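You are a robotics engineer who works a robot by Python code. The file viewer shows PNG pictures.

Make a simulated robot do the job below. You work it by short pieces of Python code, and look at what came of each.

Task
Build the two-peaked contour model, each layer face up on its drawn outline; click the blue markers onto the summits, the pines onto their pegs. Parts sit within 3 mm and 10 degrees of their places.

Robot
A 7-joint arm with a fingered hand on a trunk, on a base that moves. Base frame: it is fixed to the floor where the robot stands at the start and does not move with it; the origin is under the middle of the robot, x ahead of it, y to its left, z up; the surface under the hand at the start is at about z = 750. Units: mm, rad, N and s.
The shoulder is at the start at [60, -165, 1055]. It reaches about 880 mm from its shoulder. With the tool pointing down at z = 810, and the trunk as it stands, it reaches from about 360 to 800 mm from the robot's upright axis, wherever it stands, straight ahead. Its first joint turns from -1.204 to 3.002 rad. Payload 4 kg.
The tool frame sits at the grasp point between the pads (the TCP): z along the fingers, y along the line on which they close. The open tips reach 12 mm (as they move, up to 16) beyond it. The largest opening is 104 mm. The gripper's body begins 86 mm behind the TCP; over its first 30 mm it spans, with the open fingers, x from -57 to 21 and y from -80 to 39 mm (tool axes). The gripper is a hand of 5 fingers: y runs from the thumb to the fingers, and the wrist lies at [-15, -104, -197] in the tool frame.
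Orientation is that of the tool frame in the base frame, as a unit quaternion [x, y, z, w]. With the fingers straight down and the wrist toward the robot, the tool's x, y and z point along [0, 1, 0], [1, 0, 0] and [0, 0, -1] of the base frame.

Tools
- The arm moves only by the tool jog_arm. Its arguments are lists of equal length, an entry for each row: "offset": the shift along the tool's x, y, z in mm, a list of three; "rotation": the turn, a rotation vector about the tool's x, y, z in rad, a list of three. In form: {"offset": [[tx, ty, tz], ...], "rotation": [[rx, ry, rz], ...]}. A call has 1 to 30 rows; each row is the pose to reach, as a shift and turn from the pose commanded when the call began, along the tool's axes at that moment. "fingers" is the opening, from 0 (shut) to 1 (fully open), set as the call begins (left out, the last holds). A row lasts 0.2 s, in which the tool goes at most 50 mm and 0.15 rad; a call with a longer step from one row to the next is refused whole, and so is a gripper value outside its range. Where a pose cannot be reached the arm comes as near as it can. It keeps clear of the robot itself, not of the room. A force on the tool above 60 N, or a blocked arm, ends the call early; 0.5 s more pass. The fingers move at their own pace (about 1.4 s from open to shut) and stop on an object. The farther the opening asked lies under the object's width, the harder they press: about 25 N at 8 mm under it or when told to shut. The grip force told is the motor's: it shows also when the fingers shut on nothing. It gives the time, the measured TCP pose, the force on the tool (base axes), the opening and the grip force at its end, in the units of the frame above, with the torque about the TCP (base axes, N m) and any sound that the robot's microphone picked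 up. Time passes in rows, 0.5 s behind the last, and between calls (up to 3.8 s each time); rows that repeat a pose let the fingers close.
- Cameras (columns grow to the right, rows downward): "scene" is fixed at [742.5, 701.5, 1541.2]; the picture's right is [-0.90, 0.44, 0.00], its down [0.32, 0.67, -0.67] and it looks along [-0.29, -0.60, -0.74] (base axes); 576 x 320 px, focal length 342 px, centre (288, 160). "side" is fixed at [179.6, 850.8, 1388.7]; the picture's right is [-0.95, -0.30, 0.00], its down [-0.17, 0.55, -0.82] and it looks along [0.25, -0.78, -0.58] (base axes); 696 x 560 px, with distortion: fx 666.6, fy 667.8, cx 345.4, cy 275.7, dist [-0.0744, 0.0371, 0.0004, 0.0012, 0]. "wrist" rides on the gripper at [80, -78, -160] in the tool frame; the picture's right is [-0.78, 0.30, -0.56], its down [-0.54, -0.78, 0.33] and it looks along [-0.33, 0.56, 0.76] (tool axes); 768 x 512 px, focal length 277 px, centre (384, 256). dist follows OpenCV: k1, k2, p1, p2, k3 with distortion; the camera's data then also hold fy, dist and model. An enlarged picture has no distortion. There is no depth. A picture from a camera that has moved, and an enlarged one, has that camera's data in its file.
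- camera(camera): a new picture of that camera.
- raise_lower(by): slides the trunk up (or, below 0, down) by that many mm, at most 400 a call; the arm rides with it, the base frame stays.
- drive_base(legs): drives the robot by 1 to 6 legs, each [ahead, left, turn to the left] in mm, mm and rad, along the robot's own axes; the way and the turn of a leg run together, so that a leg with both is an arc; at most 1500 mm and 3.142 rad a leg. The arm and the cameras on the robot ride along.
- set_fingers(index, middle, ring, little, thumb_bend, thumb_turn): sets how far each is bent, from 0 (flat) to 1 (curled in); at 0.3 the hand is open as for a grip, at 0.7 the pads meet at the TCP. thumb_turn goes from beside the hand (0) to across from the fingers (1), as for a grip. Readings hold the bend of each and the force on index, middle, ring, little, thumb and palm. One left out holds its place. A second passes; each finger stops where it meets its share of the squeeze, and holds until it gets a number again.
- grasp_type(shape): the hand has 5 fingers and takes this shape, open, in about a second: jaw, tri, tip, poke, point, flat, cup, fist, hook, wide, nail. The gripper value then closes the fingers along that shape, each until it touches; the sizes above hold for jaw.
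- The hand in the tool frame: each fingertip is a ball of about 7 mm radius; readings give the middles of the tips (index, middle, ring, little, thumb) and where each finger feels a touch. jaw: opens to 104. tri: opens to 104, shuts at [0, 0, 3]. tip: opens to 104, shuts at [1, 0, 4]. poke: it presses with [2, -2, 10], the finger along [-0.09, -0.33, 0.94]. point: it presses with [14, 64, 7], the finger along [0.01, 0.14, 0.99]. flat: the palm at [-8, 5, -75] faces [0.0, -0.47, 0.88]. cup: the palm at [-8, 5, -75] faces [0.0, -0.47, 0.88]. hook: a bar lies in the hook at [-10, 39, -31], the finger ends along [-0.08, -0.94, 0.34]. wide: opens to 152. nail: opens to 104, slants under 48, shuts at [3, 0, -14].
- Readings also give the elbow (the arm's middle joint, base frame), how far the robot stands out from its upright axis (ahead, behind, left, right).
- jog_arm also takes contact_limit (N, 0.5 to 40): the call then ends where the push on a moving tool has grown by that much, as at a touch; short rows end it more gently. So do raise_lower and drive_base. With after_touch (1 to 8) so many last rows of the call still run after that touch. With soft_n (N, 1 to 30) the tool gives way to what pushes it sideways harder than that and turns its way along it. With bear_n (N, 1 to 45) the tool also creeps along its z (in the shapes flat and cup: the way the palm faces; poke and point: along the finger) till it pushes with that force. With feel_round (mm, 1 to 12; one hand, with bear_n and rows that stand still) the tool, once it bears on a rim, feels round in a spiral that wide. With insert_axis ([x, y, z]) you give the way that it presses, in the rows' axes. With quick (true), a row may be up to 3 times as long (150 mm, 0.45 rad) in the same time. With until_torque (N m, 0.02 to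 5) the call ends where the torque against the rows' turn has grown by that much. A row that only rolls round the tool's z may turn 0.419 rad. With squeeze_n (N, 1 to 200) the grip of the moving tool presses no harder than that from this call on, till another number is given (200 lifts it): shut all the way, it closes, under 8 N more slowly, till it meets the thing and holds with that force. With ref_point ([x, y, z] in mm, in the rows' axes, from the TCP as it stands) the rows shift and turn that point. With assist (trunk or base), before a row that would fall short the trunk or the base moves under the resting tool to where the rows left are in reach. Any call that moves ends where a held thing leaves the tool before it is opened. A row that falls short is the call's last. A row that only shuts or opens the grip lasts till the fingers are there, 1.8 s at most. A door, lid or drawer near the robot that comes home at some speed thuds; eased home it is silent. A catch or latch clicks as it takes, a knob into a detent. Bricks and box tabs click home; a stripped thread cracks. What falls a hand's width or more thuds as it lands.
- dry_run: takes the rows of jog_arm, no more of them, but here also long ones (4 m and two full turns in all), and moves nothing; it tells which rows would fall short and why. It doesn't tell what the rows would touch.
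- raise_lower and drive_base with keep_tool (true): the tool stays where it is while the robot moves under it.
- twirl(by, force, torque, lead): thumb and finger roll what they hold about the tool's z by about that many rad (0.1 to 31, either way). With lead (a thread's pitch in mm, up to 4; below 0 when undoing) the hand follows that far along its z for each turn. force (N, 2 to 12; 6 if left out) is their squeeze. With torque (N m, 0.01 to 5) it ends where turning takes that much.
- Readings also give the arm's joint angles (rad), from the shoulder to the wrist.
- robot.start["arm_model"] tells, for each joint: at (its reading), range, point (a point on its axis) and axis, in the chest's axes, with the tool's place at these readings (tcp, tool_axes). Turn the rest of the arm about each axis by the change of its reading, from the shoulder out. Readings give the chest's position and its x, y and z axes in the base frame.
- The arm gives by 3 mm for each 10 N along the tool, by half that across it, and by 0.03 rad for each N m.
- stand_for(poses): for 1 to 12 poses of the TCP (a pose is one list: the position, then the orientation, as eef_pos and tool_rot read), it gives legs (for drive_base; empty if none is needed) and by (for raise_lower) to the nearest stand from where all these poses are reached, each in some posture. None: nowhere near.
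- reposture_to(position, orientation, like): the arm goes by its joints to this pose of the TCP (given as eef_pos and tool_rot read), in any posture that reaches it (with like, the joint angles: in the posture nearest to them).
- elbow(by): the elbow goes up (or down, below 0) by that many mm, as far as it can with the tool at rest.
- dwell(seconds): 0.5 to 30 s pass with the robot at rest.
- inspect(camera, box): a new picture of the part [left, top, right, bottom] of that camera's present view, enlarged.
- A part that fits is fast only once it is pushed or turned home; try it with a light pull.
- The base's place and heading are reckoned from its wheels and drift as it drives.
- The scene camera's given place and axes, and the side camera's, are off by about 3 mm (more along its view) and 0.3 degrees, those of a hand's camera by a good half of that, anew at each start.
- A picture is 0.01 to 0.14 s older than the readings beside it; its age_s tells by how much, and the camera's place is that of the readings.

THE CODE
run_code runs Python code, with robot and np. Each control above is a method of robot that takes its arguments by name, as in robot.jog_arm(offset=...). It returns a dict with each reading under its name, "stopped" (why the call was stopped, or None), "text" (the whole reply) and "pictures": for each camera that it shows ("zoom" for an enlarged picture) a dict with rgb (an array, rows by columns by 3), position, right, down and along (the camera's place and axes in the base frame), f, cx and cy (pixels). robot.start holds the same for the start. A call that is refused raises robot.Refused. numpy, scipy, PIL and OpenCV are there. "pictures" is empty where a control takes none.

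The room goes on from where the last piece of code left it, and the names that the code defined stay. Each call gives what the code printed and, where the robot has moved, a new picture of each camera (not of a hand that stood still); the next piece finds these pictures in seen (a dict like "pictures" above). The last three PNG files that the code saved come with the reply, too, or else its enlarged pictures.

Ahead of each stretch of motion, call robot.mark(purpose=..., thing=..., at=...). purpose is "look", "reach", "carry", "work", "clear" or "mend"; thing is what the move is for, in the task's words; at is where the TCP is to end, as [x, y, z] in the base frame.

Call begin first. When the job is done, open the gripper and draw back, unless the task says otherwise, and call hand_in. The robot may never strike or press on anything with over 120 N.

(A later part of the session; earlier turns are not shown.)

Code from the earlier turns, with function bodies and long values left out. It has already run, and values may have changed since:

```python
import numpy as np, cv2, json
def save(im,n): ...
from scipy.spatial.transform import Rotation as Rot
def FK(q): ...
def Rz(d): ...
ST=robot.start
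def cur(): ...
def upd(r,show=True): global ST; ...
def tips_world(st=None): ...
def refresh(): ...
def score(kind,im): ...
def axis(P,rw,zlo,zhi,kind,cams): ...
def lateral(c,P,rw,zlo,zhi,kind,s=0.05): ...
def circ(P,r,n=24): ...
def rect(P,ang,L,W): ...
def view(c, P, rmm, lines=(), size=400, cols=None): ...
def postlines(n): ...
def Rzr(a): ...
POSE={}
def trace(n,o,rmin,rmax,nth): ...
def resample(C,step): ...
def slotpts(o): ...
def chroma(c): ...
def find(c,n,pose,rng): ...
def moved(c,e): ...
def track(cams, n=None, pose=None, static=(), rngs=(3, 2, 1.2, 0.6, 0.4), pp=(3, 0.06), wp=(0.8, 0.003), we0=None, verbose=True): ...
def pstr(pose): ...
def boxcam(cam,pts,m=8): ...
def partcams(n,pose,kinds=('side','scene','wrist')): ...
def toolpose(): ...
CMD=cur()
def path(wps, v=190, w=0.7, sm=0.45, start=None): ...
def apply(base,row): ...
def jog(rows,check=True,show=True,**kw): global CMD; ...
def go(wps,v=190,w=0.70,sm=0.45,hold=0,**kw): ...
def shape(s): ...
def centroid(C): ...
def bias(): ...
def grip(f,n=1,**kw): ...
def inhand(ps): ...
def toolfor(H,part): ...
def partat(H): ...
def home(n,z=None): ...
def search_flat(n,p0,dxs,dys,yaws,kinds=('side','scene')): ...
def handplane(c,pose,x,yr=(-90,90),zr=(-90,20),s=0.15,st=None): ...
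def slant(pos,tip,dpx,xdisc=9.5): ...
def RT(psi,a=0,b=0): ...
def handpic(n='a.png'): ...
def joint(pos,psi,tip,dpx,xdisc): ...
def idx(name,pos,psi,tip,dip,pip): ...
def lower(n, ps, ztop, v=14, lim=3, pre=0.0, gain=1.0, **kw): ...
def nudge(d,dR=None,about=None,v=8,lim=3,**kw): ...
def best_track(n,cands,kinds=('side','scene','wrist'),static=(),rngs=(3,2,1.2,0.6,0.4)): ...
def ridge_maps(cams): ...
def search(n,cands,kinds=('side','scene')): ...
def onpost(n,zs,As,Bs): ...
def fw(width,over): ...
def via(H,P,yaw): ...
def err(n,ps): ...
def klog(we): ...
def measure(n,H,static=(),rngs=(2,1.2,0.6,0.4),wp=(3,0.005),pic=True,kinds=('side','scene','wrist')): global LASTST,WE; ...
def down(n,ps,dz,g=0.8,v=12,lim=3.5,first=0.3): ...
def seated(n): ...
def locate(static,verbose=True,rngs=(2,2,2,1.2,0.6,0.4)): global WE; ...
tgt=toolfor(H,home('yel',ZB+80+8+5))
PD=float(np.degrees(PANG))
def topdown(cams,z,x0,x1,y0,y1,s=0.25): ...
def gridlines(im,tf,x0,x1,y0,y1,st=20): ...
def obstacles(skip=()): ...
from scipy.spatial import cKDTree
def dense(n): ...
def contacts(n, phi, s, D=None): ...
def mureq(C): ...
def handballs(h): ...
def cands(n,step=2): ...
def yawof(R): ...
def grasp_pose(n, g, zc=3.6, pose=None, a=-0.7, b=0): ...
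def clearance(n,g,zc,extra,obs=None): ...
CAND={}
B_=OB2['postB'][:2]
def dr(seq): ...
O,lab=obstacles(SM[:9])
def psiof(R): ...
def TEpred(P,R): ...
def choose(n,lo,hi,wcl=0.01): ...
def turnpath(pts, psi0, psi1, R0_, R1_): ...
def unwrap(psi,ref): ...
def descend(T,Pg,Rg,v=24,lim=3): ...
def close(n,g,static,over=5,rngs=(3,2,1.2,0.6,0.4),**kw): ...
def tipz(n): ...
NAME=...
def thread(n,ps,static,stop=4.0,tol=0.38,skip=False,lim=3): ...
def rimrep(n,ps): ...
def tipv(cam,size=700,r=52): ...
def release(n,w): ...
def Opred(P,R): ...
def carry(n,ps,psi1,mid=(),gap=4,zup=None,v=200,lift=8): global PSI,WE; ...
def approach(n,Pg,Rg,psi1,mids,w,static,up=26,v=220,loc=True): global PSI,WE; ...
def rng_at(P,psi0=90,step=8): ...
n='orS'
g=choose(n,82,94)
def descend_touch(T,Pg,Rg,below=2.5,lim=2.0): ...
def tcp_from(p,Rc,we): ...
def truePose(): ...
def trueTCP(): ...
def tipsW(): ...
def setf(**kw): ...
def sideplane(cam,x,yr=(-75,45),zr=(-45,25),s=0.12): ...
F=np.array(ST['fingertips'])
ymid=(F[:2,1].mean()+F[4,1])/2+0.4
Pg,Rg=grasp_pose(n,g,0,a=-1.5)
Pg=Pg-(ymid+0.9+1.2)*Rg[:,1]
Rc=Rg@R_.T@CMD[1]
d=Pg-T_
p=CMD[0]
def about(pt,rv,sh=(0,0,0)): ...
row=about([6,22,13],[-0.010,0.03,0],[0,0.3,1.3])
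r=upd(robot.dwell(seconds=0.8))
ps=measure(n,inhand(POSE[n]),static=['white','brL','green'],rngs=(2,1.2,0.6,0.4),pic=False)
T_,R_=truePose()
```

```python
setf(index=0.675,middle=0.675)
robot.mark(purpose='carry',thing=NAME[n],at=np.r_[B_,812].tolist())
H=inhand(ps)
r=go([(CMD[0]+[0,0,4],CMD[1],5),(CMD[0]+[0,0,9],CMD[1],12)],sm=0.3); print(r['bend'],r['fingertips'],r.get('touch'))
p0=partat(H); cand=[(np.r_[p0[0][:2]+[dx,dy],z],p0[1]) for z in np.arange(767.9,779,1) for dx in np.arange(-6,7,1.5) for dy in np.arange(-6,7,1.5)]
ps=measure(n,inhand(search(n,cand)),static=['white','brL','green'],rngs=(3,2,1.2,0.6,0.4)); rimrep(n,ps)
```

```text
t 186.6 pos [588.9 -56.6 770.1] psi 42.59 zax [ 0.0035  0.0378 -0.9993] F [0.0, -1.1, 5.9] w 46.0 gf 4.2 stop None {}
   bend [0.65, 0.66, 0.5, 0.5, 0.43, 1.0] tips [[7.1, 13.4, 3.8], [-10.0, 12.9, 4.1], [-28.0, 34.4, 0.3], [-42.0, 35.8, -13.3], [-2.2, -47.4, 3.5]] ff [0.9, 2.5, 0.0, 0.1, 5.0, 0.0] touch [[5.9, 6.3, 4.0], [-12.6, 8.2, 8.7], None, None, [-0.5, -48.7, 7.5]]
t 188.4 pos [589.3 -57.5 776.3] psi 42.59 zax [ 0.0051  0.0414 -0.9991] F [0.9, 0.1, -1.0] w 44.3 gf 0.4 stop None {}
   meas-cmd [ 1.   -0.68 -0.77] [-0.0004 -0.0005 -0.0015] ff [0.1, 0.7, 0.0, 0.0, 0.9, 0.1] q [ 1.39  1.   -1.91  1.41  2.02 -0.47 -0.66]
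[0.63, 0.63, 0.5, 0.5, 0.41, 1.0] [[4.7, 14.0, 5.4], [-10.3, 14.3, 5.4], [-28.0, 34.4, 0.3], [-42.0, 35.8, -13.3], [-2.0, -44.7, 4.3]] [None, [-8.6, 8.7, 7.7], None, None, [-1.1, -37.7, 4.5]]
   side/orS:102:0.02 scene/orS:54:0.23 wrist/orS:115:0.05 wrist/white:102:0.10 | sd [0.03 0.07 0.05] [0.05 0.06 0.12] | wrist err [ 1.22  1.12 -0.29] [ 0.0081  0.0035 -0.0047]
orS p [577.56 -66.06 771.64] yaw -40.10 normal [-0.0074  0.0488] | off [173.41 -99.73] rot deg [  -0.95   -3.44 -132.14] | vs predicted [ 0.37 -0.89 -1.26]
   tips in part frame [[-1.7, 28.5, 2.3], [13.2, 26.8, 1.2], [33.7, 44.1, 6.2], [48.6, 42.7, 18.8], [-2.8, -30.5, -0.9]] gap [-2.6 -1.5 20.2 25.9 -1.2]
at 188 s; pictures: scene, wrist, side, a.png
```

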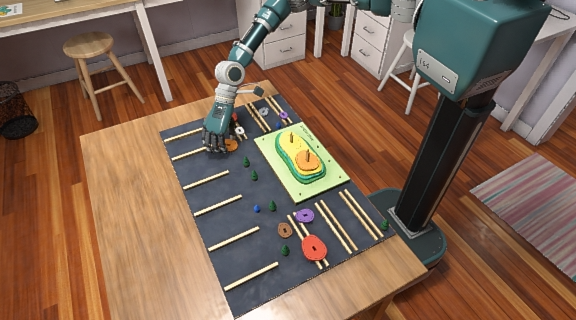

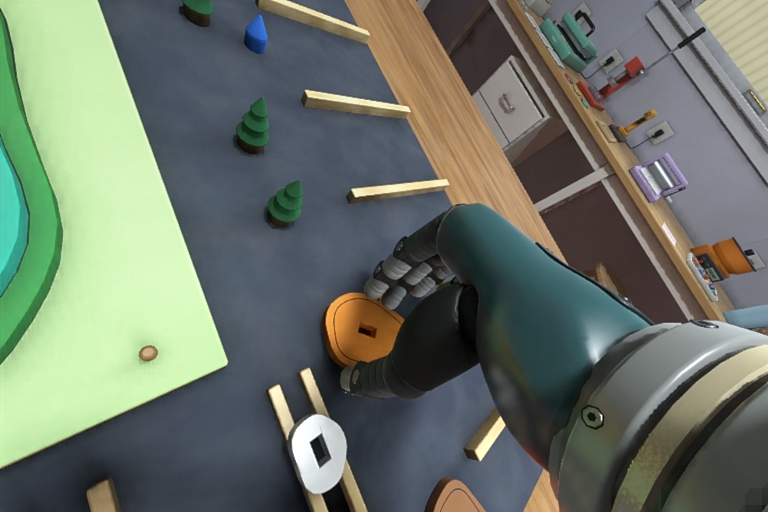

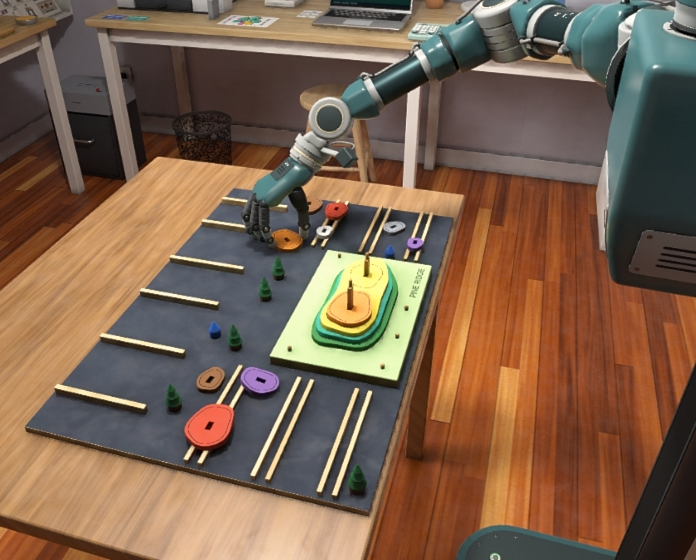

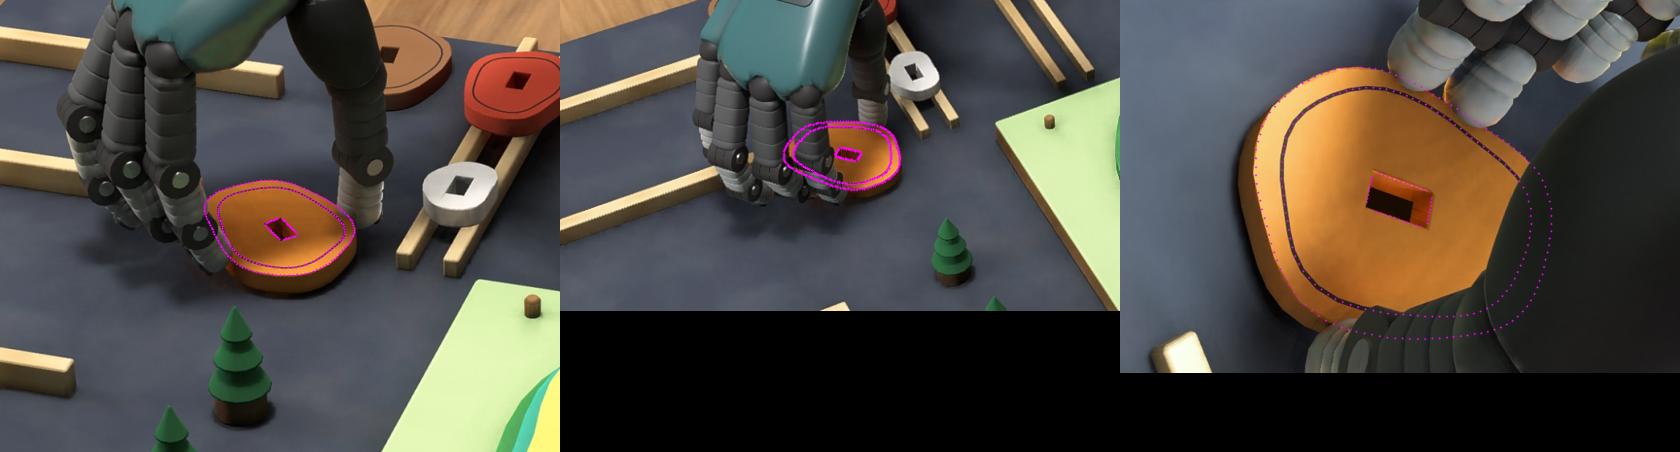

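```python
H=inhand(ps)
r=upd(robot.dwell(seconds=1.0)); refresh(); print(r['bend'],r['fingertips'],r.get('touch'),r['finger forces'],r.get('mean force'))
def research(n,p0,zs,rr=6):
    return search(n,[(np.r_[p0[0][:2]+[dx,dy],z],p0[1]) for z in zs for dx in np.arange(-rr,rr+1,1.5) for dy in np.arange(-rr,rr+1,1.5)])
ps=measure(n,inhand(research(n,ps,np.arange(767.9,777,1))),static=['white','brL','green'],rngs=(3,2,1.2,0.6,0.4)); rimrep(n,ps)
```

```text
t 189.4 pos [589.7 -57.9 778. ] psi 42.54 zax [ 0.0077  0.0425 -0.9991] F [-1.9, -1.2, 2.2] w 39.6 gf 3.0 stop None {}
[0.65, 0.64, 0.5, 0.5, 0.44, 1.0] [[5.2, 11.8, 4.6], [-8.2, 13.0, 4.4], [-28.0, 34.4, 0.3], [-42.0, 35.8, -13.3], [-2.7, -41.5, 4.3]] [None, [-9.6, 11.3, 10.8], None, None, [-0.4, -36.5, 5.2]] [0.1, 3.0, 0.0, 0.0, 3.4, 0.0] [-0.7, -0.69, 2.59]
   side/orS:87:0.03 scene/orS:61:0.05 wrist/orS:87:0.03 wrist/white:104:0.11 | sd [0.02 0.05 0.04] [0.05 0.06 0.15] | wrist err [0.03 2.65 0.47] [0.0026 0.0003 0.0009]
orS p [578.91 -64.06 770.9 ] yaw -43.22 normal [0.1142 0.0811] | off [173.79 -98.  ] rot deg [ -10.01   -2.3  -134.87] | vs predicted [-0.15 -1.   -2.  ]
   tips in part frame [[-4.3, 22.7, 7.3], [9.2, 22.8, 7.6], [30.4, 41.7, 15.2], [44.4, 39.7, 28.8], [-0.2, -30.3, -1.8]] gap [-8.5 -6.3 17.  21.1 -1.3]
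at 189 s; pictures: scene, wrist, side, a.png
```

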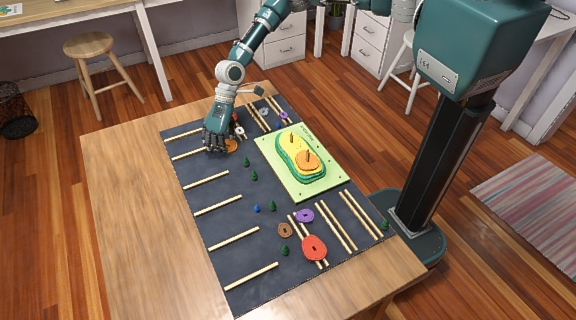

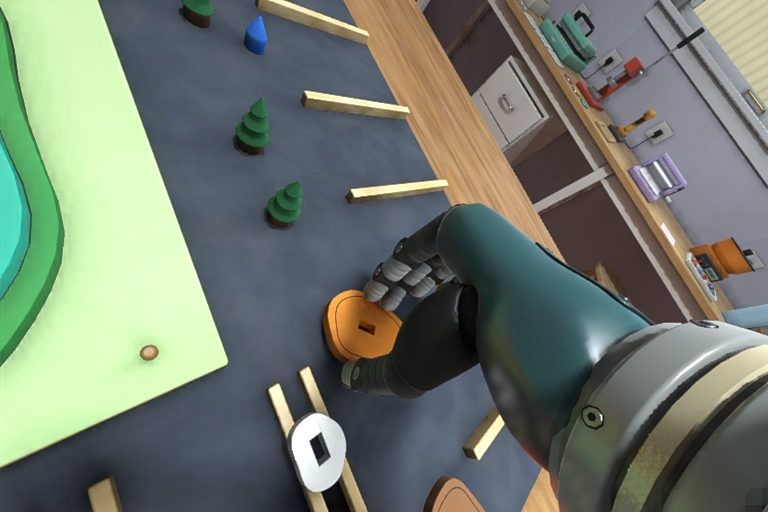

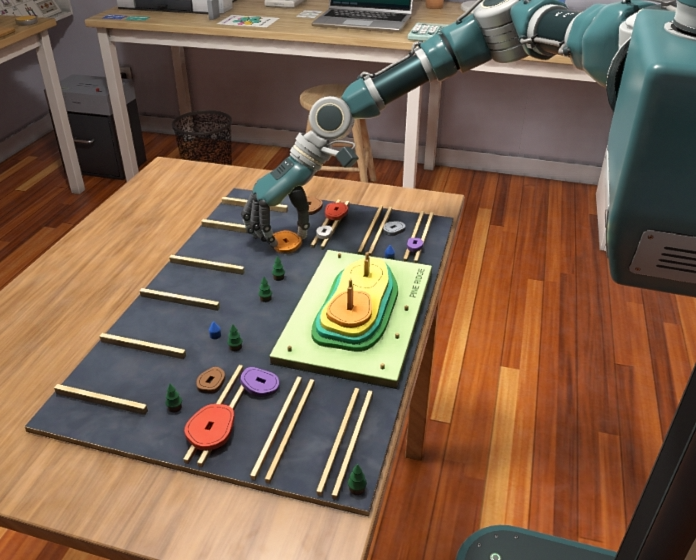

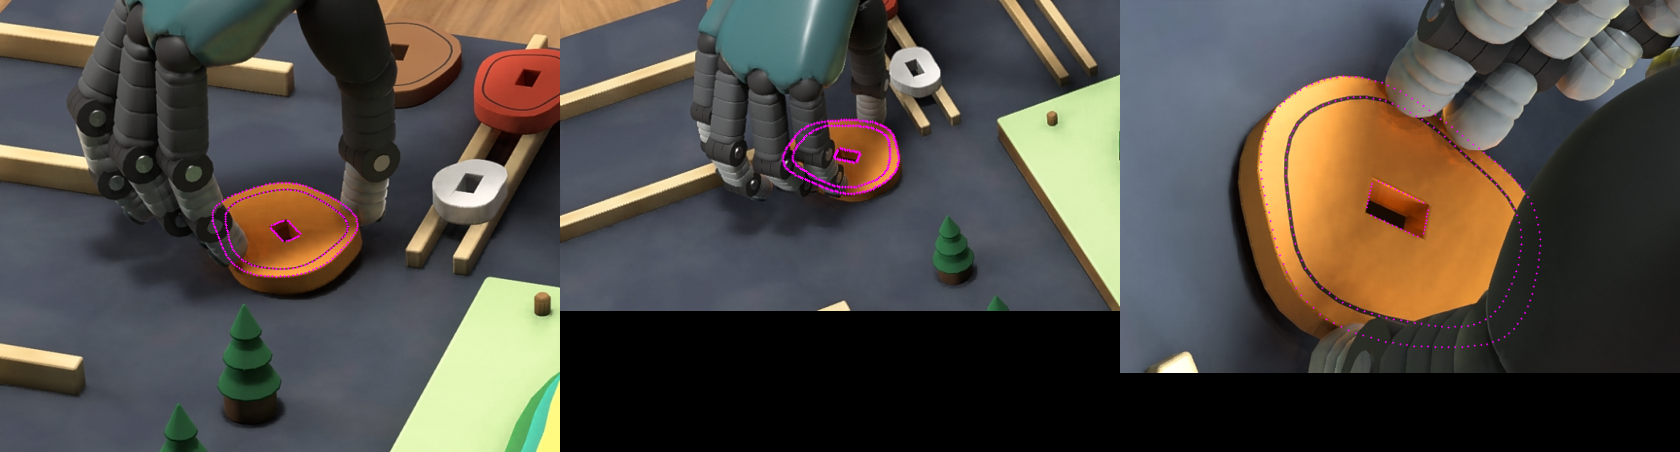

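```python
robot.mark(purpose='mend',thing=NAME[n],at=(CMD[0]+[0,0,12]).tolist())
CMD=cur(); p=CMD[0]; Rg=RT(43,-0.6,0.9)
r=go([(p+[0,0,0.5],CMD[1],2),(p+[-3,-3,15],Rg,30)],sm=0.3,fingers=fw(78,0),squeeze_n=200)
shape('tri'); refresh()
p0=search_flat(n,POSE[n],np.arange(-9,10,1.5),np.arange(-9,10,1.5),np.arange(-10,11,2.))
ps=measure(n,inhand(p0),static=['white','brL','green'],rngs=(3,2,1.2,0.6,0.4)); rimrep(n,ps); POSE[n]=(np.r_[ps[0][:2],767.89],Rz(yawof(ps[1]))); print(ST['width'])
```

```text
t 192.0 pos [584.9 -60.2 794.4] psi 42.97 zax [-0.0036  0.0168 -0.9999] F [0.5, 0.4, 0.7] w 77.3 gf 0.1 stop None {}
   meas-cmd [-1.8  0.7  1.4] [-0.0018  0.0005 -0.0006] ff [0.0, 0.1, 0.0, 0.0, 0.0, 0.0] q [ 1.48  1.01 -1.98  1.45  1.99 -0.49 -0.6 ]
t 192.9 pos [585.3 -59.3 792.7] psi 42.97 zax [-0.0036  0.0168 -0.9999] F [0.1, -0.7, 0.6] w 97.4 gf 0.0 stop None {}
[[8.9, 58.2, 2.8], [-8.7, 57.8, 4.0], [-25.0, -8.2, -49.6], [-37.2, -9.0, -56.4], [-0.4, -58.8, 2.0]] [0.31, 0.31, 0.92, 0.92, 0.33, 0.97]
search 0.2559154 1.5 3.0 -2.0
   side/orS:133:0.03 scene/orS:107:0.09 wrist/orS:227:0.04 wrist/white:101:0.11 | sd [0.02 0.04 0.03] [0.04 0.04 0.08] | wrist err [0.24 0.66 0.36] [ 0.0054 -0.0018  0.001 ]
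orS p [577.55 -64.51 767.76] yaw -44.11 normal [-0.0009  0.0008] | off [173.35 -97.8 ] rot deg [ 4.0000e-02 -8.0000e-02 -1.3615e+02] | vs predicted [ 0.37  0.54 -0.13]
   tips in part frame [[-5.9, 66.9, 24.8], [11.6, 65.6, 23.3], [25.5, -1.8, 75.7], [37.8, -3.3, 82.3], [-2.6, -50.4, 24.0]] gap [ 35.8  36.1 -15.3  -2.9  18.6]
97.4
at 198 s; pictures: scene, wrist, side, a.png
```

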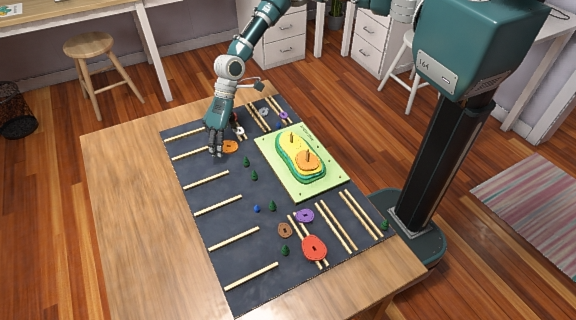

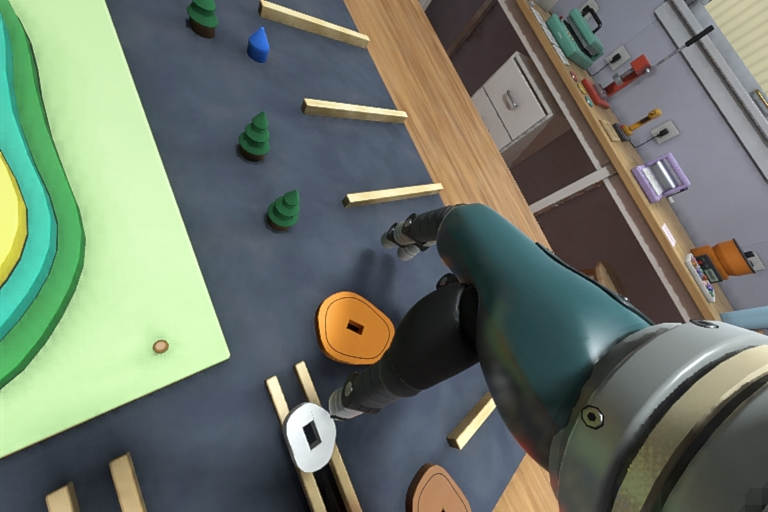

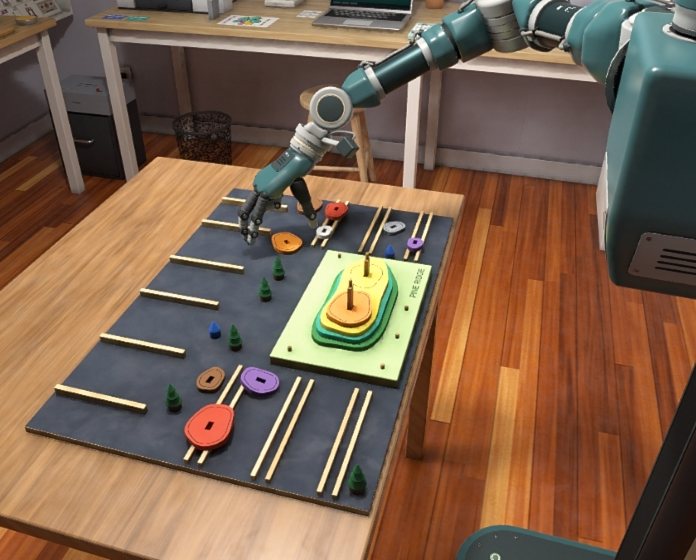

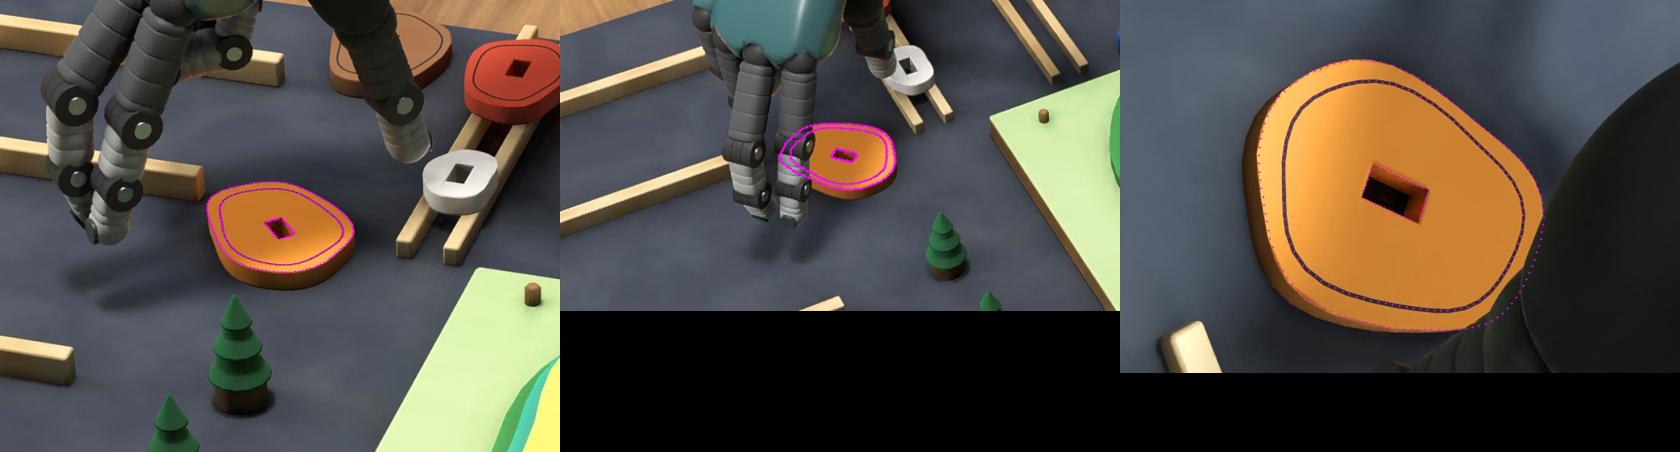

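```python
XF=(8.7,-8.7,0)
def contacts(n,phi,s,D=None):
    D=dense(n) if D is None else D; a=np.radians(phi); ey=np.array([np.cos(a),np.sin(a)]); ex=np.array([-np.sin(a),np.cos(a)])
    X=D@ex+s; Y=D@ey; out=[]
    for x0,sg in((XF[0],1),(XF[1],1),(XF[2],-1)):
        k=np.abs(X-x0)<6.95
        if not k.any(): out.append(None); continue
        yc=sg*Y[k]+np.sqrt(49-(X[k]-x0)**2); j=np.argmax(yc); c=np.array([x0,sg*yc[j]]); q=np.array([X[k][j],Y[k][j]]); out.append((c,q,(q-c)/7))
    return out
def handballs(h):
    B=[]
    for x,z,sg,dy in((8.7,3.7,1,0),(-8.7,3.7,1,0),(0,3,-1,1)):
        for up,out in((0,0),(8,3),(16,6),(28,10)): B.append((x,sg*(h+dy+out),z-up))
    return np.array(B,float)
def cands(n,step=2):
    D=dense(n); out=[]
    for phi in range(0,360,step):
        for s in np.arange(-7,8,1.):
            C=contacts(n,phi,s,D)
            if any(c is None for c in C[:3]): continue
            dy=C[0][0][1]-C[1][0][1]
            if abs(dy)>1.0: continue
            yf=(C[0][0][1]+C[1][0][1])/2; yt=C[2][0][1]; mu=mureq(C)
            if mu<0.2: out.append(dict(phi=phi,s=s,dy=dy,mu=mu,w=yf-yt-14,yc=(yf+yt)/2+0.6,nt=np.degrees(np.arcsin(C[2][2][0])),ni=np.degrees(np.arcsin(C[0][2][0])),nm=np.degrees(np.arcsin(C[1][2][0]))))
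    return out
def recand(n,extra=9,show=True):
    O,lab=obstacles([n]); obs=(O,lab,cKDTree(O)); G=cands(n); y0=yawof(POSE[n][1]); onrail=POSE[n][0][2]>772
    for g in G: g['cl']=clearance(n,g,3.3 if onrail else -0.5,extra,obs)
    CAND[n]=G; groups={}
    for g in G:
        key=g['phi']//10; sc=g['mu']+0.05*abs(g['dy'])+0.004*abs(g['s'])-0.02*min(g['cl'][0],2)
        if key not in groups or sc<groups[key][0]: groups[key]=(sc,g)
    if show:
        for sc,g in groups.values(): print('   phi',g['phi'],'pick',round((g['phi']+y0+120)%360-120),'place',round((g['phi']+PD+90)%360-90),'s',g['s'],'w %.1f mu %.2f dy %.1f normals %.0f %.0f %.0f'%(g['w'],g['mu'],g['dy'],g['ni'],g['nm'],g['nt']),g['cl'][0],g['cl'][1])
def fw(width,over): return (width+13.5-over-15)/103
recand(n); g=choose(n,84,100)
Pg,Rg=grasp_pose(n,g,0,a=-0.6,b=0.9); Pg[2]=772.1; Pg=Pg-0.5*Rg[:,1]
T_,R_=truePose(); Rc=Rg@R_.T@CMD[1]; d=Pg-T_; p=CMD[0]; print(d,psiof(Rg))
robot.mark(purpose='reach',thing=NAME[n],at=Pg.tolist())
r=go([(p+d*[1,1,0.3],Rc,14),(p+d+[0,0,2],Rc,24),(p+d-[0,0,1.5],Rc,8)],sm=0.3,hold=1,fingers=fw(g['w']+9,0)); PSI=psiof(Rg)
print(r['bend'],r['fingertips'],r.get('touch'),r.get('mean force'))
locate(['orS','white','brL','green']); print(Pg-trueTCP()); rimrep(n,POSE[n])
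save(sideplane('side',8,(-55,55)),'a.png')
```

```text
phi 4 pick -40 place 96 s -3.0 w 62.9 mu 0.04 dy -0.3 normals -20 15 -0 -5.9 rail
   phi 10 pick -34 place 102 s -1.0 w 62.4 mu 0.08 dy 0.0 normals -21 14 3 -5.3 rail
   phi 28 pick -16 place 120 s 5.0 w 59.2 mu 0.08 dy -0.1 normals -31 21 2 -4.0 rail
   phi 32 pick -12 place 124 s 6.0 w 58.5 mu 0.06 dy -0.6 normals -27 26 4 -5.3 rail
   phi 78 pick 34 place 170 s 0.0 w 48.6 mu 0.11 dy -0.6 normals -9 -4 5 3.8 rail
   phi 86 pick 42 place 178 s -4.0 w 48.2 mu 0.02 dy -0.1 normals -13 9 -3 4.5 rail
   phi 92 pick 48 place 184 s -5.0 w 48.1 mu 0.02 dy -0.0 normals -12 10 -1 6.4 rail
   phi 100 pick 56 place 192 s -6.0 w 48.0 mu 0.01 dy -0.3 normals -18 13 -3 9.4 rail
   phi 110 pick 66 place 202 s -5.0 w 48.7 mu 0.13 dy 0.2 normals -19 19 -9 14.9 white
   phi 120 pick 76 place 212 s -4.0 w 50.2 mu 0.19 dy 0.4 normals -17 17 -12 20.9 white
   phi 168 pick 124 place 260 s 0.0 w 61.9 mu 0.06 dy 0.2 normals -21 21 -3 12.5 rail
   phi 172 pick 128 place 264 s 1.0 w 62.1 mu 0.02 dy 0.4 normals -22 21 1 8.3 rail
   phi 180 pick 136 place -88 s 1.0 w 62.4 mu 0.06 dy -0.9 normals -23 20 -4 1.9 rail
   phi 190 pick 146 place -78 s 4.0 w 62.7 mu 0.05 dy -0.2 normals -17 20 5 -6.4 rail
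   phi 242 pick 198 place -26 s 2.0 w 49.3 mu 0.17 dy -0.2 normals -24 20 11 -0.5 rail
   phi 256 pick 212 place -12 s 3.0 w 47.9 mu 0.01 dy -0.6 normals -15 20 3 -2.1 rail
   phi 268 pick 224 place 0 s 2.0 w 48.0 mu 0.03 dy -1.0 normals -14 13 -4 1.4 rail
   phi 274 pick 230 place 6 s 3.0 w 48.2 mu 0.01 dy 0.1 normals -8 7 0 2.8 rail
   phi 280 pick 236 place 12 s 1.0 w 48.5 mu 0.11 dy 0.3 normals -8 9 -8 6.5 rail
   phi 336 pick -68 place 68 s -5.0 w 60.0 mu 0.16 dy 0.1 normals -14 21 -10 7.9 rail
   phi 348 pick -56 place 80 s -4.0 w 62.3 mu 0.12 dy -0.0 normals -10 15 -8 -0.1 rail
   phi 354 pick -50 place 86 s -2.0 w 63.1 mu 0.02 dy 0.7 normals -13 16 1 -2.5 rail
orS {'phi': 92.0, 's': -5.0, 'dy': -0.03, 'mu': 0.02, 'w': 48.05, 'yc': -0.03, 'nt': -1.0, 'ni': -11.53, 'nm': 10.03, 'cl': (np.float64(6.4), np.str_('rail'))}
[ -9.81988535  -3.06262328 -22.37884852] 47.8891278921897
t 201.8 pos [576.  -62.6 770.3] psi 47.8 zax [-0.0046  0.0103 -0.9999] F [0.7, -1.3, 4.0] w 55.6 gf 0.1 stop None {}
   meas-cmd [-0.88  1.36  1.18] [-0.005   0.0005 -0.0021] ff [0.0, 2.8, 0.0, 0.1, 1.2, 0.0] q [ 1.38  1.01 -1.91  1.41  2.06 -0.52 -0.78]
[0.48, 0.49, 0.95, 0.96, 0.5, 1.0] [[7.7, 34.7, 4.6], [-8.7, 35.1, 3.7], [-25.3, -6.9, -54.6], [-36.8, -7.7, -61.7], [-0.3, -35.9, 3.2]] [None, [-13.1, 33.8, 12.3], None, None, [2.6, -40.2, 11.8]] None
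   wrist/orS:188:0.05 wrist/white:102:0.11 | sd [3. 3. 3.] [3.44 3.44 3.44] | wrist err [-0.07  2.55 -0.6 ] [ 0.0029 -0.0002 -0.0017]
   TCP error by wrist camera [-0.03  2.83 -0.56] 290
[-0.63825487 -0.18875285  0.20989729]
   tips in part frame [[-13.4, 34.3, -0.3], [3.0, 35.2, 0.5], [21.5, -6.7, 58.3], [33.1, -7.2, 65.2], [-3.2, -36.0, 0.5]] gap [  4.    4.7 -17.3  -6.6   4.2]
at 202 s; pictures: scene, wrist, side, a.png
```

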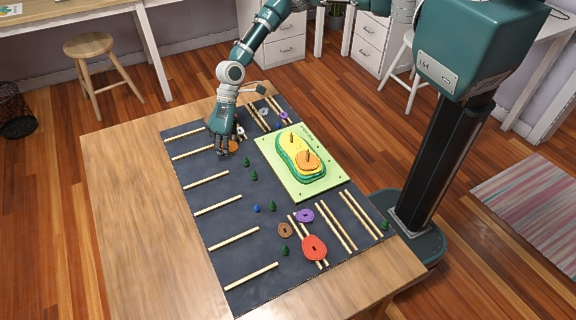

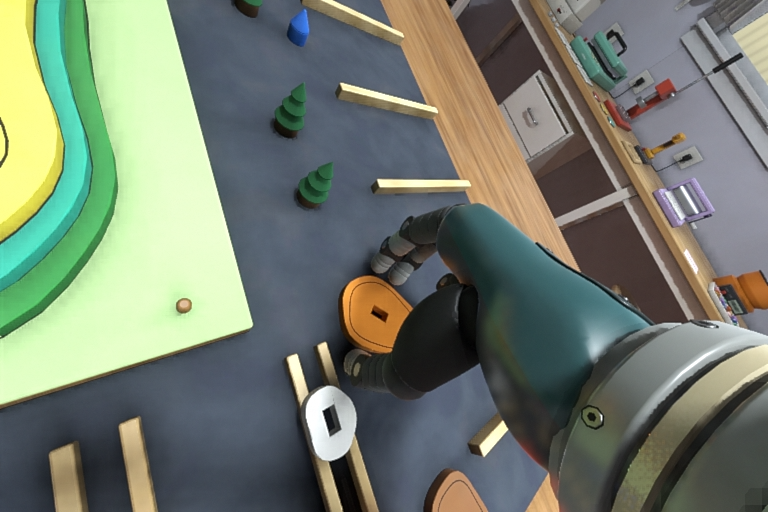

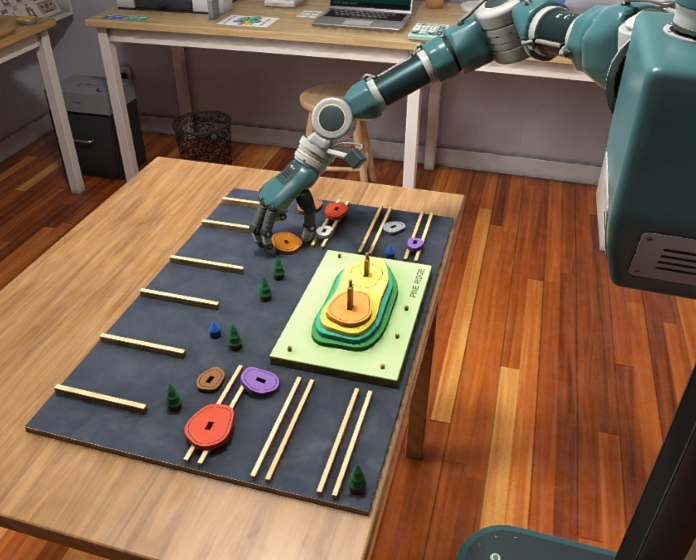

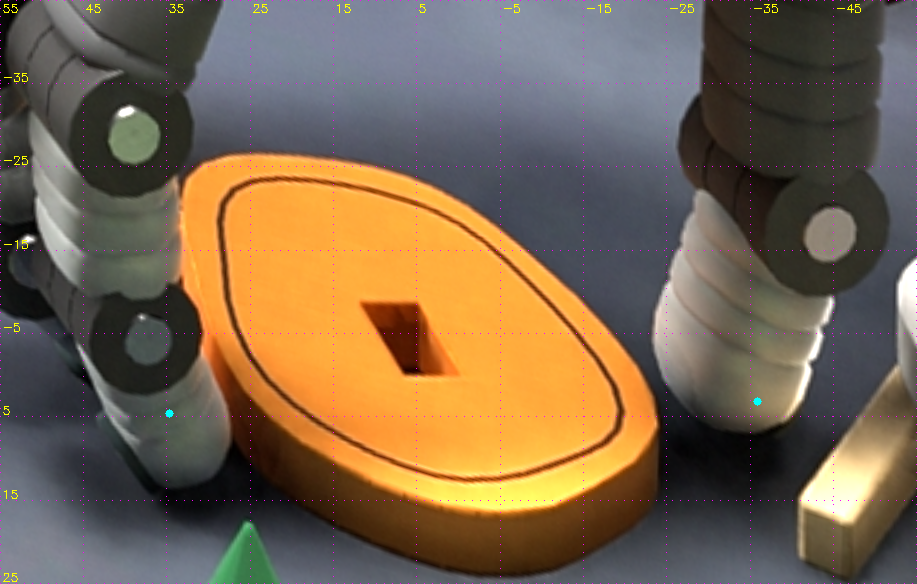

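```python
r=grip(fw(g['w'],4.3),2); print(r.get('touch'),r.get('mean force'))
ps=measure(n,inhand(POSE[n]),static=['white','brL','green'],rngs=(3,2,1.2,0.6,0.4),pic=False); rimrep(n,ps)
ff=r['finger forces']; assert ff[4]>2.5 and min(ff[:2])>0.7 and abs(ps[1][2,2])>0.9995,ff
T_,R_=truePose(); O=T_-CMD[0]; O[2]=0.6; H=inhand(ps); p=CMD[0]; R1=Rz(24)@CMD[1]
tgt=np.array([648,-86.3,786.8])-O
robot.mark(purpose='carry',thing=NAME[n],at=np.r_[B_,812].tolist())
r=go([(p+[0,0,4],CMD[1],20),(np.r_[p[:2],tgt[2]+1.5],CMD[1],80),(tgt,R1,130)],sm=0.3); PSI+=24
print(r['fingertips'],r.get('touch'))
if not r['stopped']:
    r=go([(tgt-[0,0,8.0],R1,16)],sm=0.3); print(r['fingertips'],r.get('touch'))
    p0=partat(H); ps=measure(n,inhand(research(n,(p0[0],p0[1]),[779.9])),static=['white','brL','redS'],rngs=(3,2,1.2,0.6,0.4)); rimrep(n,ps)
```

```text
t 202.8 pos [575.5 -62.9 770.7] psi 47.65 zax [-0.0064  0.0111 -0.9999] F [-1.5, -1.3, 5.0] w 47.5 gf 18.9 stop None {}
   meas-cmd [-1.38  1.06  1.58] [-0.0042  0.0024 -0.0047] ff [0.1, 1.1, 0.0, 0.1, 3.4, 0.0] q [ 1.39  1.01 -1.91  1.41  2.06 -0.52 -0.78]
   tips [[7.3, 29.2, 3.6], [-8.1, 30.4, 4.0], [-25.3, -6.9, -54.6], [-36.8, -7.7, -61.7], [-0.3, -34.4, 2.7]]
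[None, [-12.9, 28.7, 11.7], None, None, [3.1, -38.3, 12.1]] [-0.09, -0.61, 4.53]
   side/orS:100:0.03 scene/orS:56:0.06 wrist/orS:163:0.04 wrist/white:101:0.11 | sd [0.02 0.05 0.04] [0.05 0.05 0.09] | wrist err [-0.1   2.04 -0.72] [ 0.002  -0.0033  0.0017]
orS p [576.9  -65.76 767.73] yaw -42.44 normal [-0.001   0.0004] | off [172.7  -99.05] rot deg [ 6.0000e-02 -5.0000e-02 -1.3448e+02] | vs predicted [-0.65 -1.25 -0.16]
   tips in part frame [[-12.4, 29.9, 1.2], [3.0, 31.2, 0.6], [20.9, -6.3, 58.8], [32.5, -7.1, 65.8], [-4.6, -33.6, 1.7]] gap [ -0.5   0.7 -18.   -7.3   1.8]
Traceback (most recent call last):
  File "code116", line 3, in <module>
    ff=r['finger forces']; assert ff[4]>2.5 and min(ff[:2])>0.7 and abs(ps[1][2,2])>0.9995,ff
                                  ^^^^^^^^^^^^^^^^^^^^^^^^^^^^^^^^^^^^^^^^^^^^^^^^^^^^^^^^
AssertionError: [0.1, 1.1, 0.0, 0.1, 3.4, 0.0]
at 203 s; pictures: scene, wrist, side, 1390_zoom.png, 1391_zoom.png, 1392_zoom.png
```

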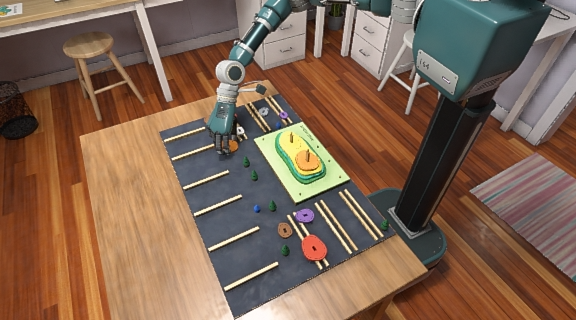

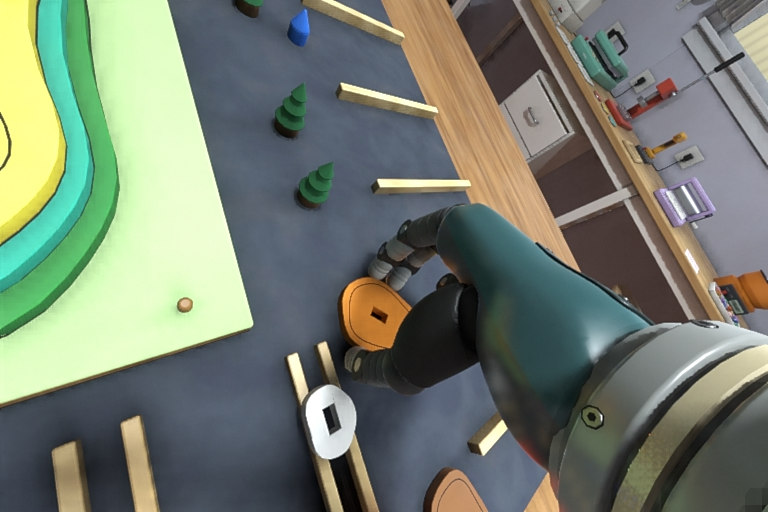

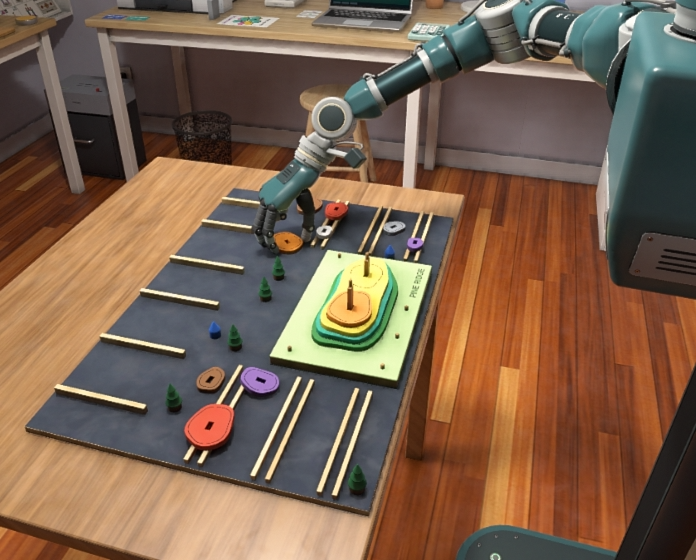

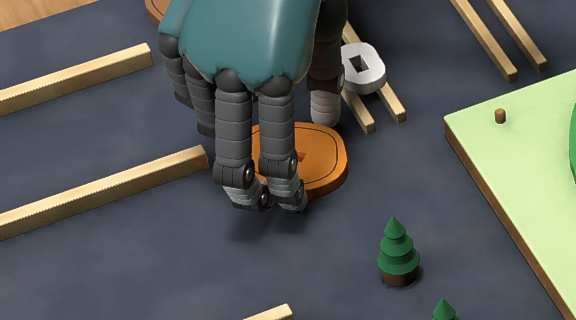

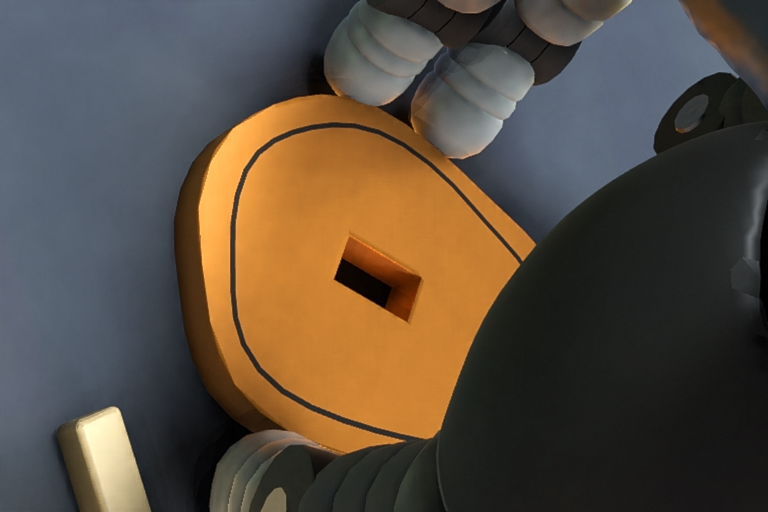

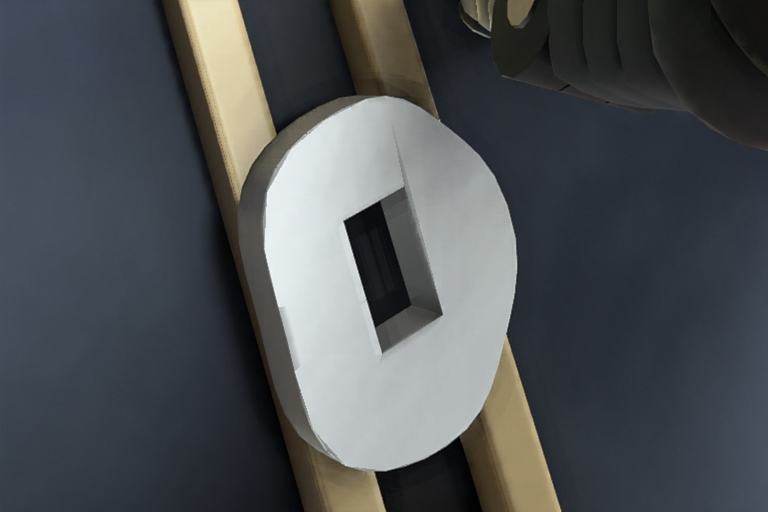

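```python
r=jog(np.array([[0,0,-0.8,0,0,0]]+[[0,0,-1.4,0,0,0]]*4)); print(r['bend'],r['fingertips'],r.get('touch'),r.get('mean force'))
ps=measure(n,inhand(research(n,POSE[n],[767.9])),static=['white','brL','green'],rngs=(3,2,1.2,0.6,0.4)); rimrep(n,ps)
```

```text
t 204.3 pos [576.  -62.  770.1] psi 47.65 zax [-0.0083  0.0118 -0.9999] F [1.2, -0.4, 2.6] w 44.3 gf 4.7 stop None {}
   meas-cmd [-0.89  1.98 -0.42] [-0.0035  0.0043 -0.0047] ff [1.9, 2.0, 0.0, 0.0, 6.0, 0.0] q [ 1.39  1.   -1.91  1.41  2.06 -0.52 -0.78]
[0.55, 0.55, 0.98, 1.0, 0.53, 1.0] [[8.0, 28.2, 4.0], [-8.6, 27.3, 4.1], [-24.4, -6.0, -59.5], [-35.6, -7.0, -66.4], [-1.3, -32.7, 2.6]] [[7.2, 22.1, 4.3], [-9.4, 22.4, 3.6], None, None, [1.6, -29.9, 7.2]] [0.01, -0.75, 2.85]
   side/orS:92:0.02 scene/orS:54:0.06 wrist/orS:136:0.05 wrist/white:101:0.11 | sd [0.02 0.05 0.04] [0.05 0.05 0.1 ] | wrist err [-0.43  1.02 -0.28] [-0.0002 -0.0031  0.0004]
orS p [576.76 -65.31 767.81] yaw -42.75 normal [-0.0021 -0.0027] | off [172.57 -98.57] rot deg [ 2.2000e-01  1.2000e-01 -1.3479e+02] | vs predicted [-0.79  0.7  -0.09]
   tips in part frame [[-13.5, 29.5, 0.1], [3.1, 28.7, -0.2], [19.8, -4.5, 63.2], [31.1, -5.4, 70.0], [-3.7, -31.3, 1.3]] gap [ -0.7  -1.7 -19.9  -9.1  -0.5]
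at 204 s; pictures: scene, wrist, side, a.png
```

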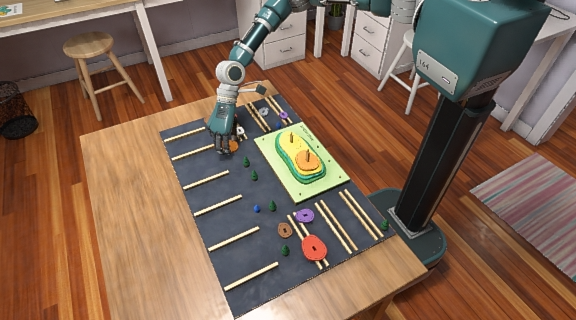

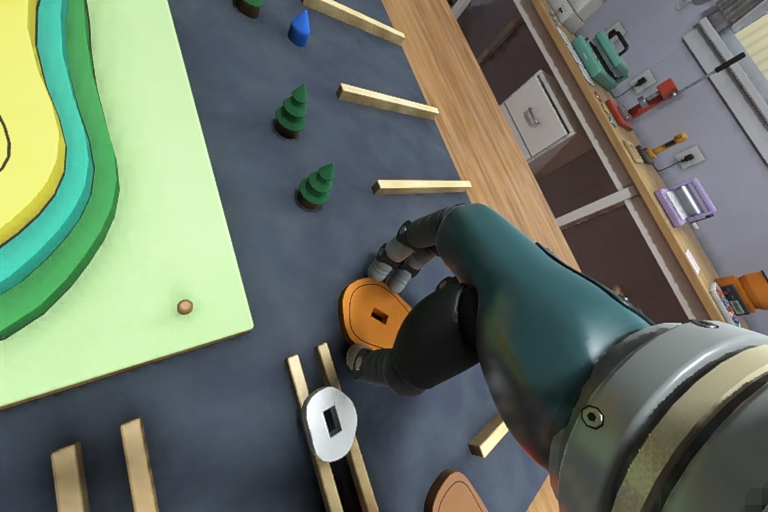

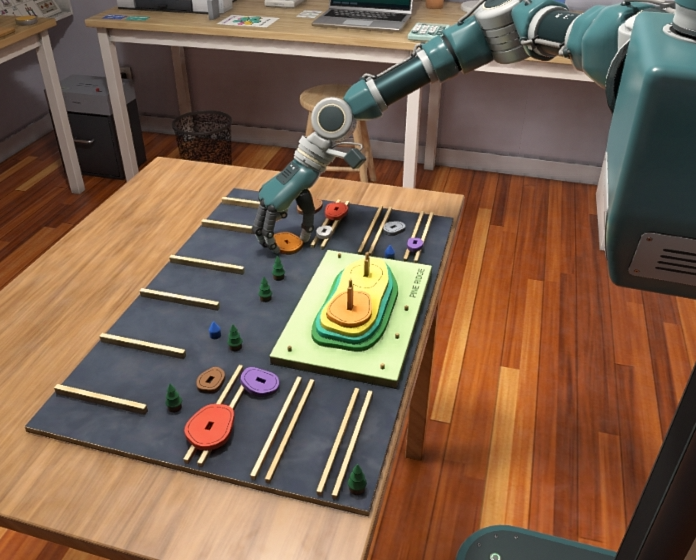

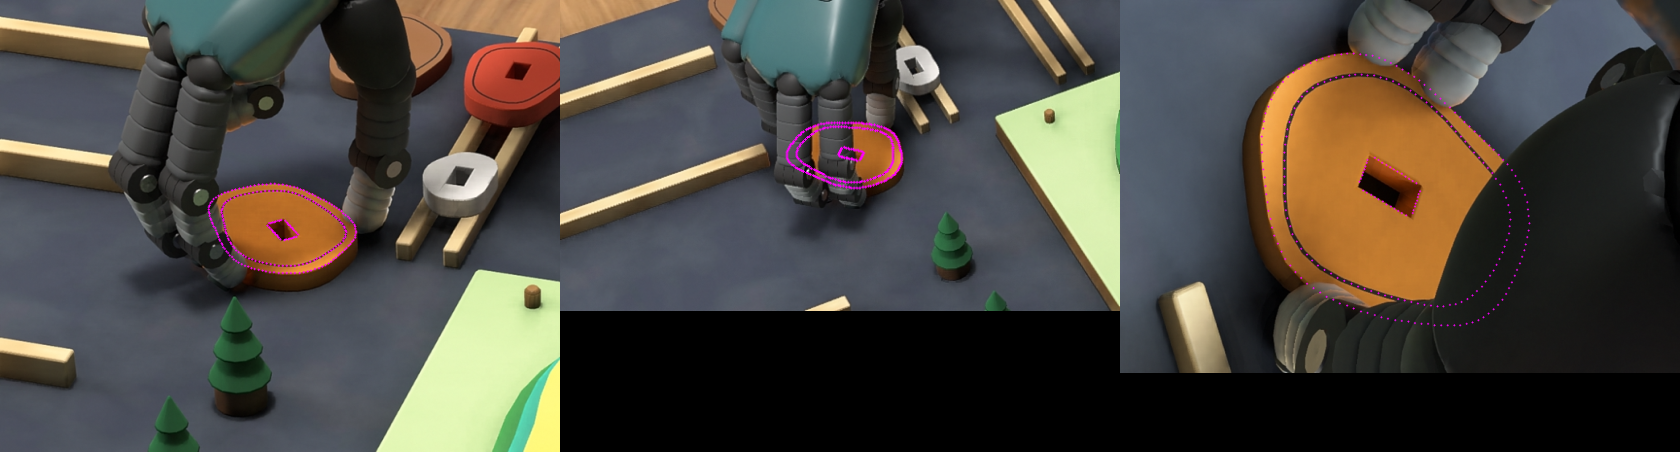

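```python
T_,R_=truePose(); O=T_-CMD[0]; O[2]=0.6; H=inhand(ps); p=CMD[0]; R1=Rz(24)@CMD[1]
tgt=np.array([648,-86.3,786.8])-O
robot.mark(purpose='carry',thing=NAME[n],at=np.r_[B_,812].tolist())
r=go([(p+[0,0,4],CMD[1],20),(np.r_[p[:2],tgt[2]+1.5],CMD[1],80),(tgt,R1,130)],sm=0.3)
print(r['fingertips'],r.get('touch'))
if not r['stopped'] and r['finger forces'][4]>1:
    r=go([(tgt-[0,0,8.0],R1,16)],sm=0.3); print(r['fingertips'],r.get('touch'))
    p0=partat(H); ps=measure(n,inhand(research(n,(p0[0],p0[1]),[779.9])),static=['white','brL','redS'],rngs=(3,2,1.2,0.6,0.4)); rimrep(n,ps)
PSI=psiof(CMD[1])
```

```text
t 207.1 pos [649.3 -86.9 786. ] psi 71.94 zax [-0.0129  0.0081 -0.9999] F [-0.3, -0.8, 0.1] w 42.0 gf 0.3 stop None {}
   meas-cmd [-1.73  2.59 -0.2 ] [-0.0042  0.0029  0.0003] ff [0.9, 0.7, 0.1, 0.1, 1.3, 0.1] q [ 1.29  0.66 -1.66  0.64  2.34 -1.15 -1.54]
[[9.2, 26.5, 4.2], [-9.0, 28.4, 4.1], [-24.8, -7.2, -57.2], [-36.7, -8.6, -62.8], [-1.4, -32.5, 4.2]] [[7.6, 20.9, 4.9], [-7.2, 22.0, 5.6], None, None, [0.4, -26.4, 5.4]]
t 208.1 pos [648.4 -86.8 778.1] psi 71.94 zax [-0.0145  0.0104 -0.9998] F [-0.2, -0.4, 1.4] w 42.0 gf 0.3 stop None {}
   meas-cmd [-2.63  2.69 -0.1 ] [-0.0019  0.0046  0.0003] ff [0.9, 0.6, 0.0, 0.0, 1.6, 0.0] q [ 1.27  0.65 -1.65  0.61  2.34 -1.15 -1.56]
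[[9.2, 26.5, 4.2], [-9.0, 28.4, 4.1], [-24.8, -7.2, -57.2], [-36.7, -8.6, -62.8], [-1.4, -32.5, 4.2]] [[7.7, 21.8, 4.2], [-7.8, 20.6, 4.0], None, None, [-0.2, -26.2, 4.0]]
   side/orS:76:0.02 scene/orS:68:0.07 wrist/orS:171:0.04 wrist/white:101:0.16 | sd [0.02 0.06 0.04] [0.05 0.07 0.12] | wrist err [-0.11  3.22 -0.87] [ 0.0053 -0.0033 -0.0014]
orS p [651.82 -88.49 779.72] yaw -19.04 normal [-0.0002  0.0004] | off [ 247.61 -121.77] rot deg [-0.0000e+00 -3.0000e-02 -1.1108e+02] | vs predicted [ 0.36 -0.73 -0.18]
   tips in part frame [[-14.7, 27.8, -3.3], [3.5, 30.0, -3.4], [20.8, -6.0, 57.3], [32.8, -7.2, 62.7], [-3.2, -31.0, -4.0]] gap [ -2.1  -0.4 -18.3  -6.9  -0.8]
at 208 s; pictures: scene, wrist, side, a.png
```

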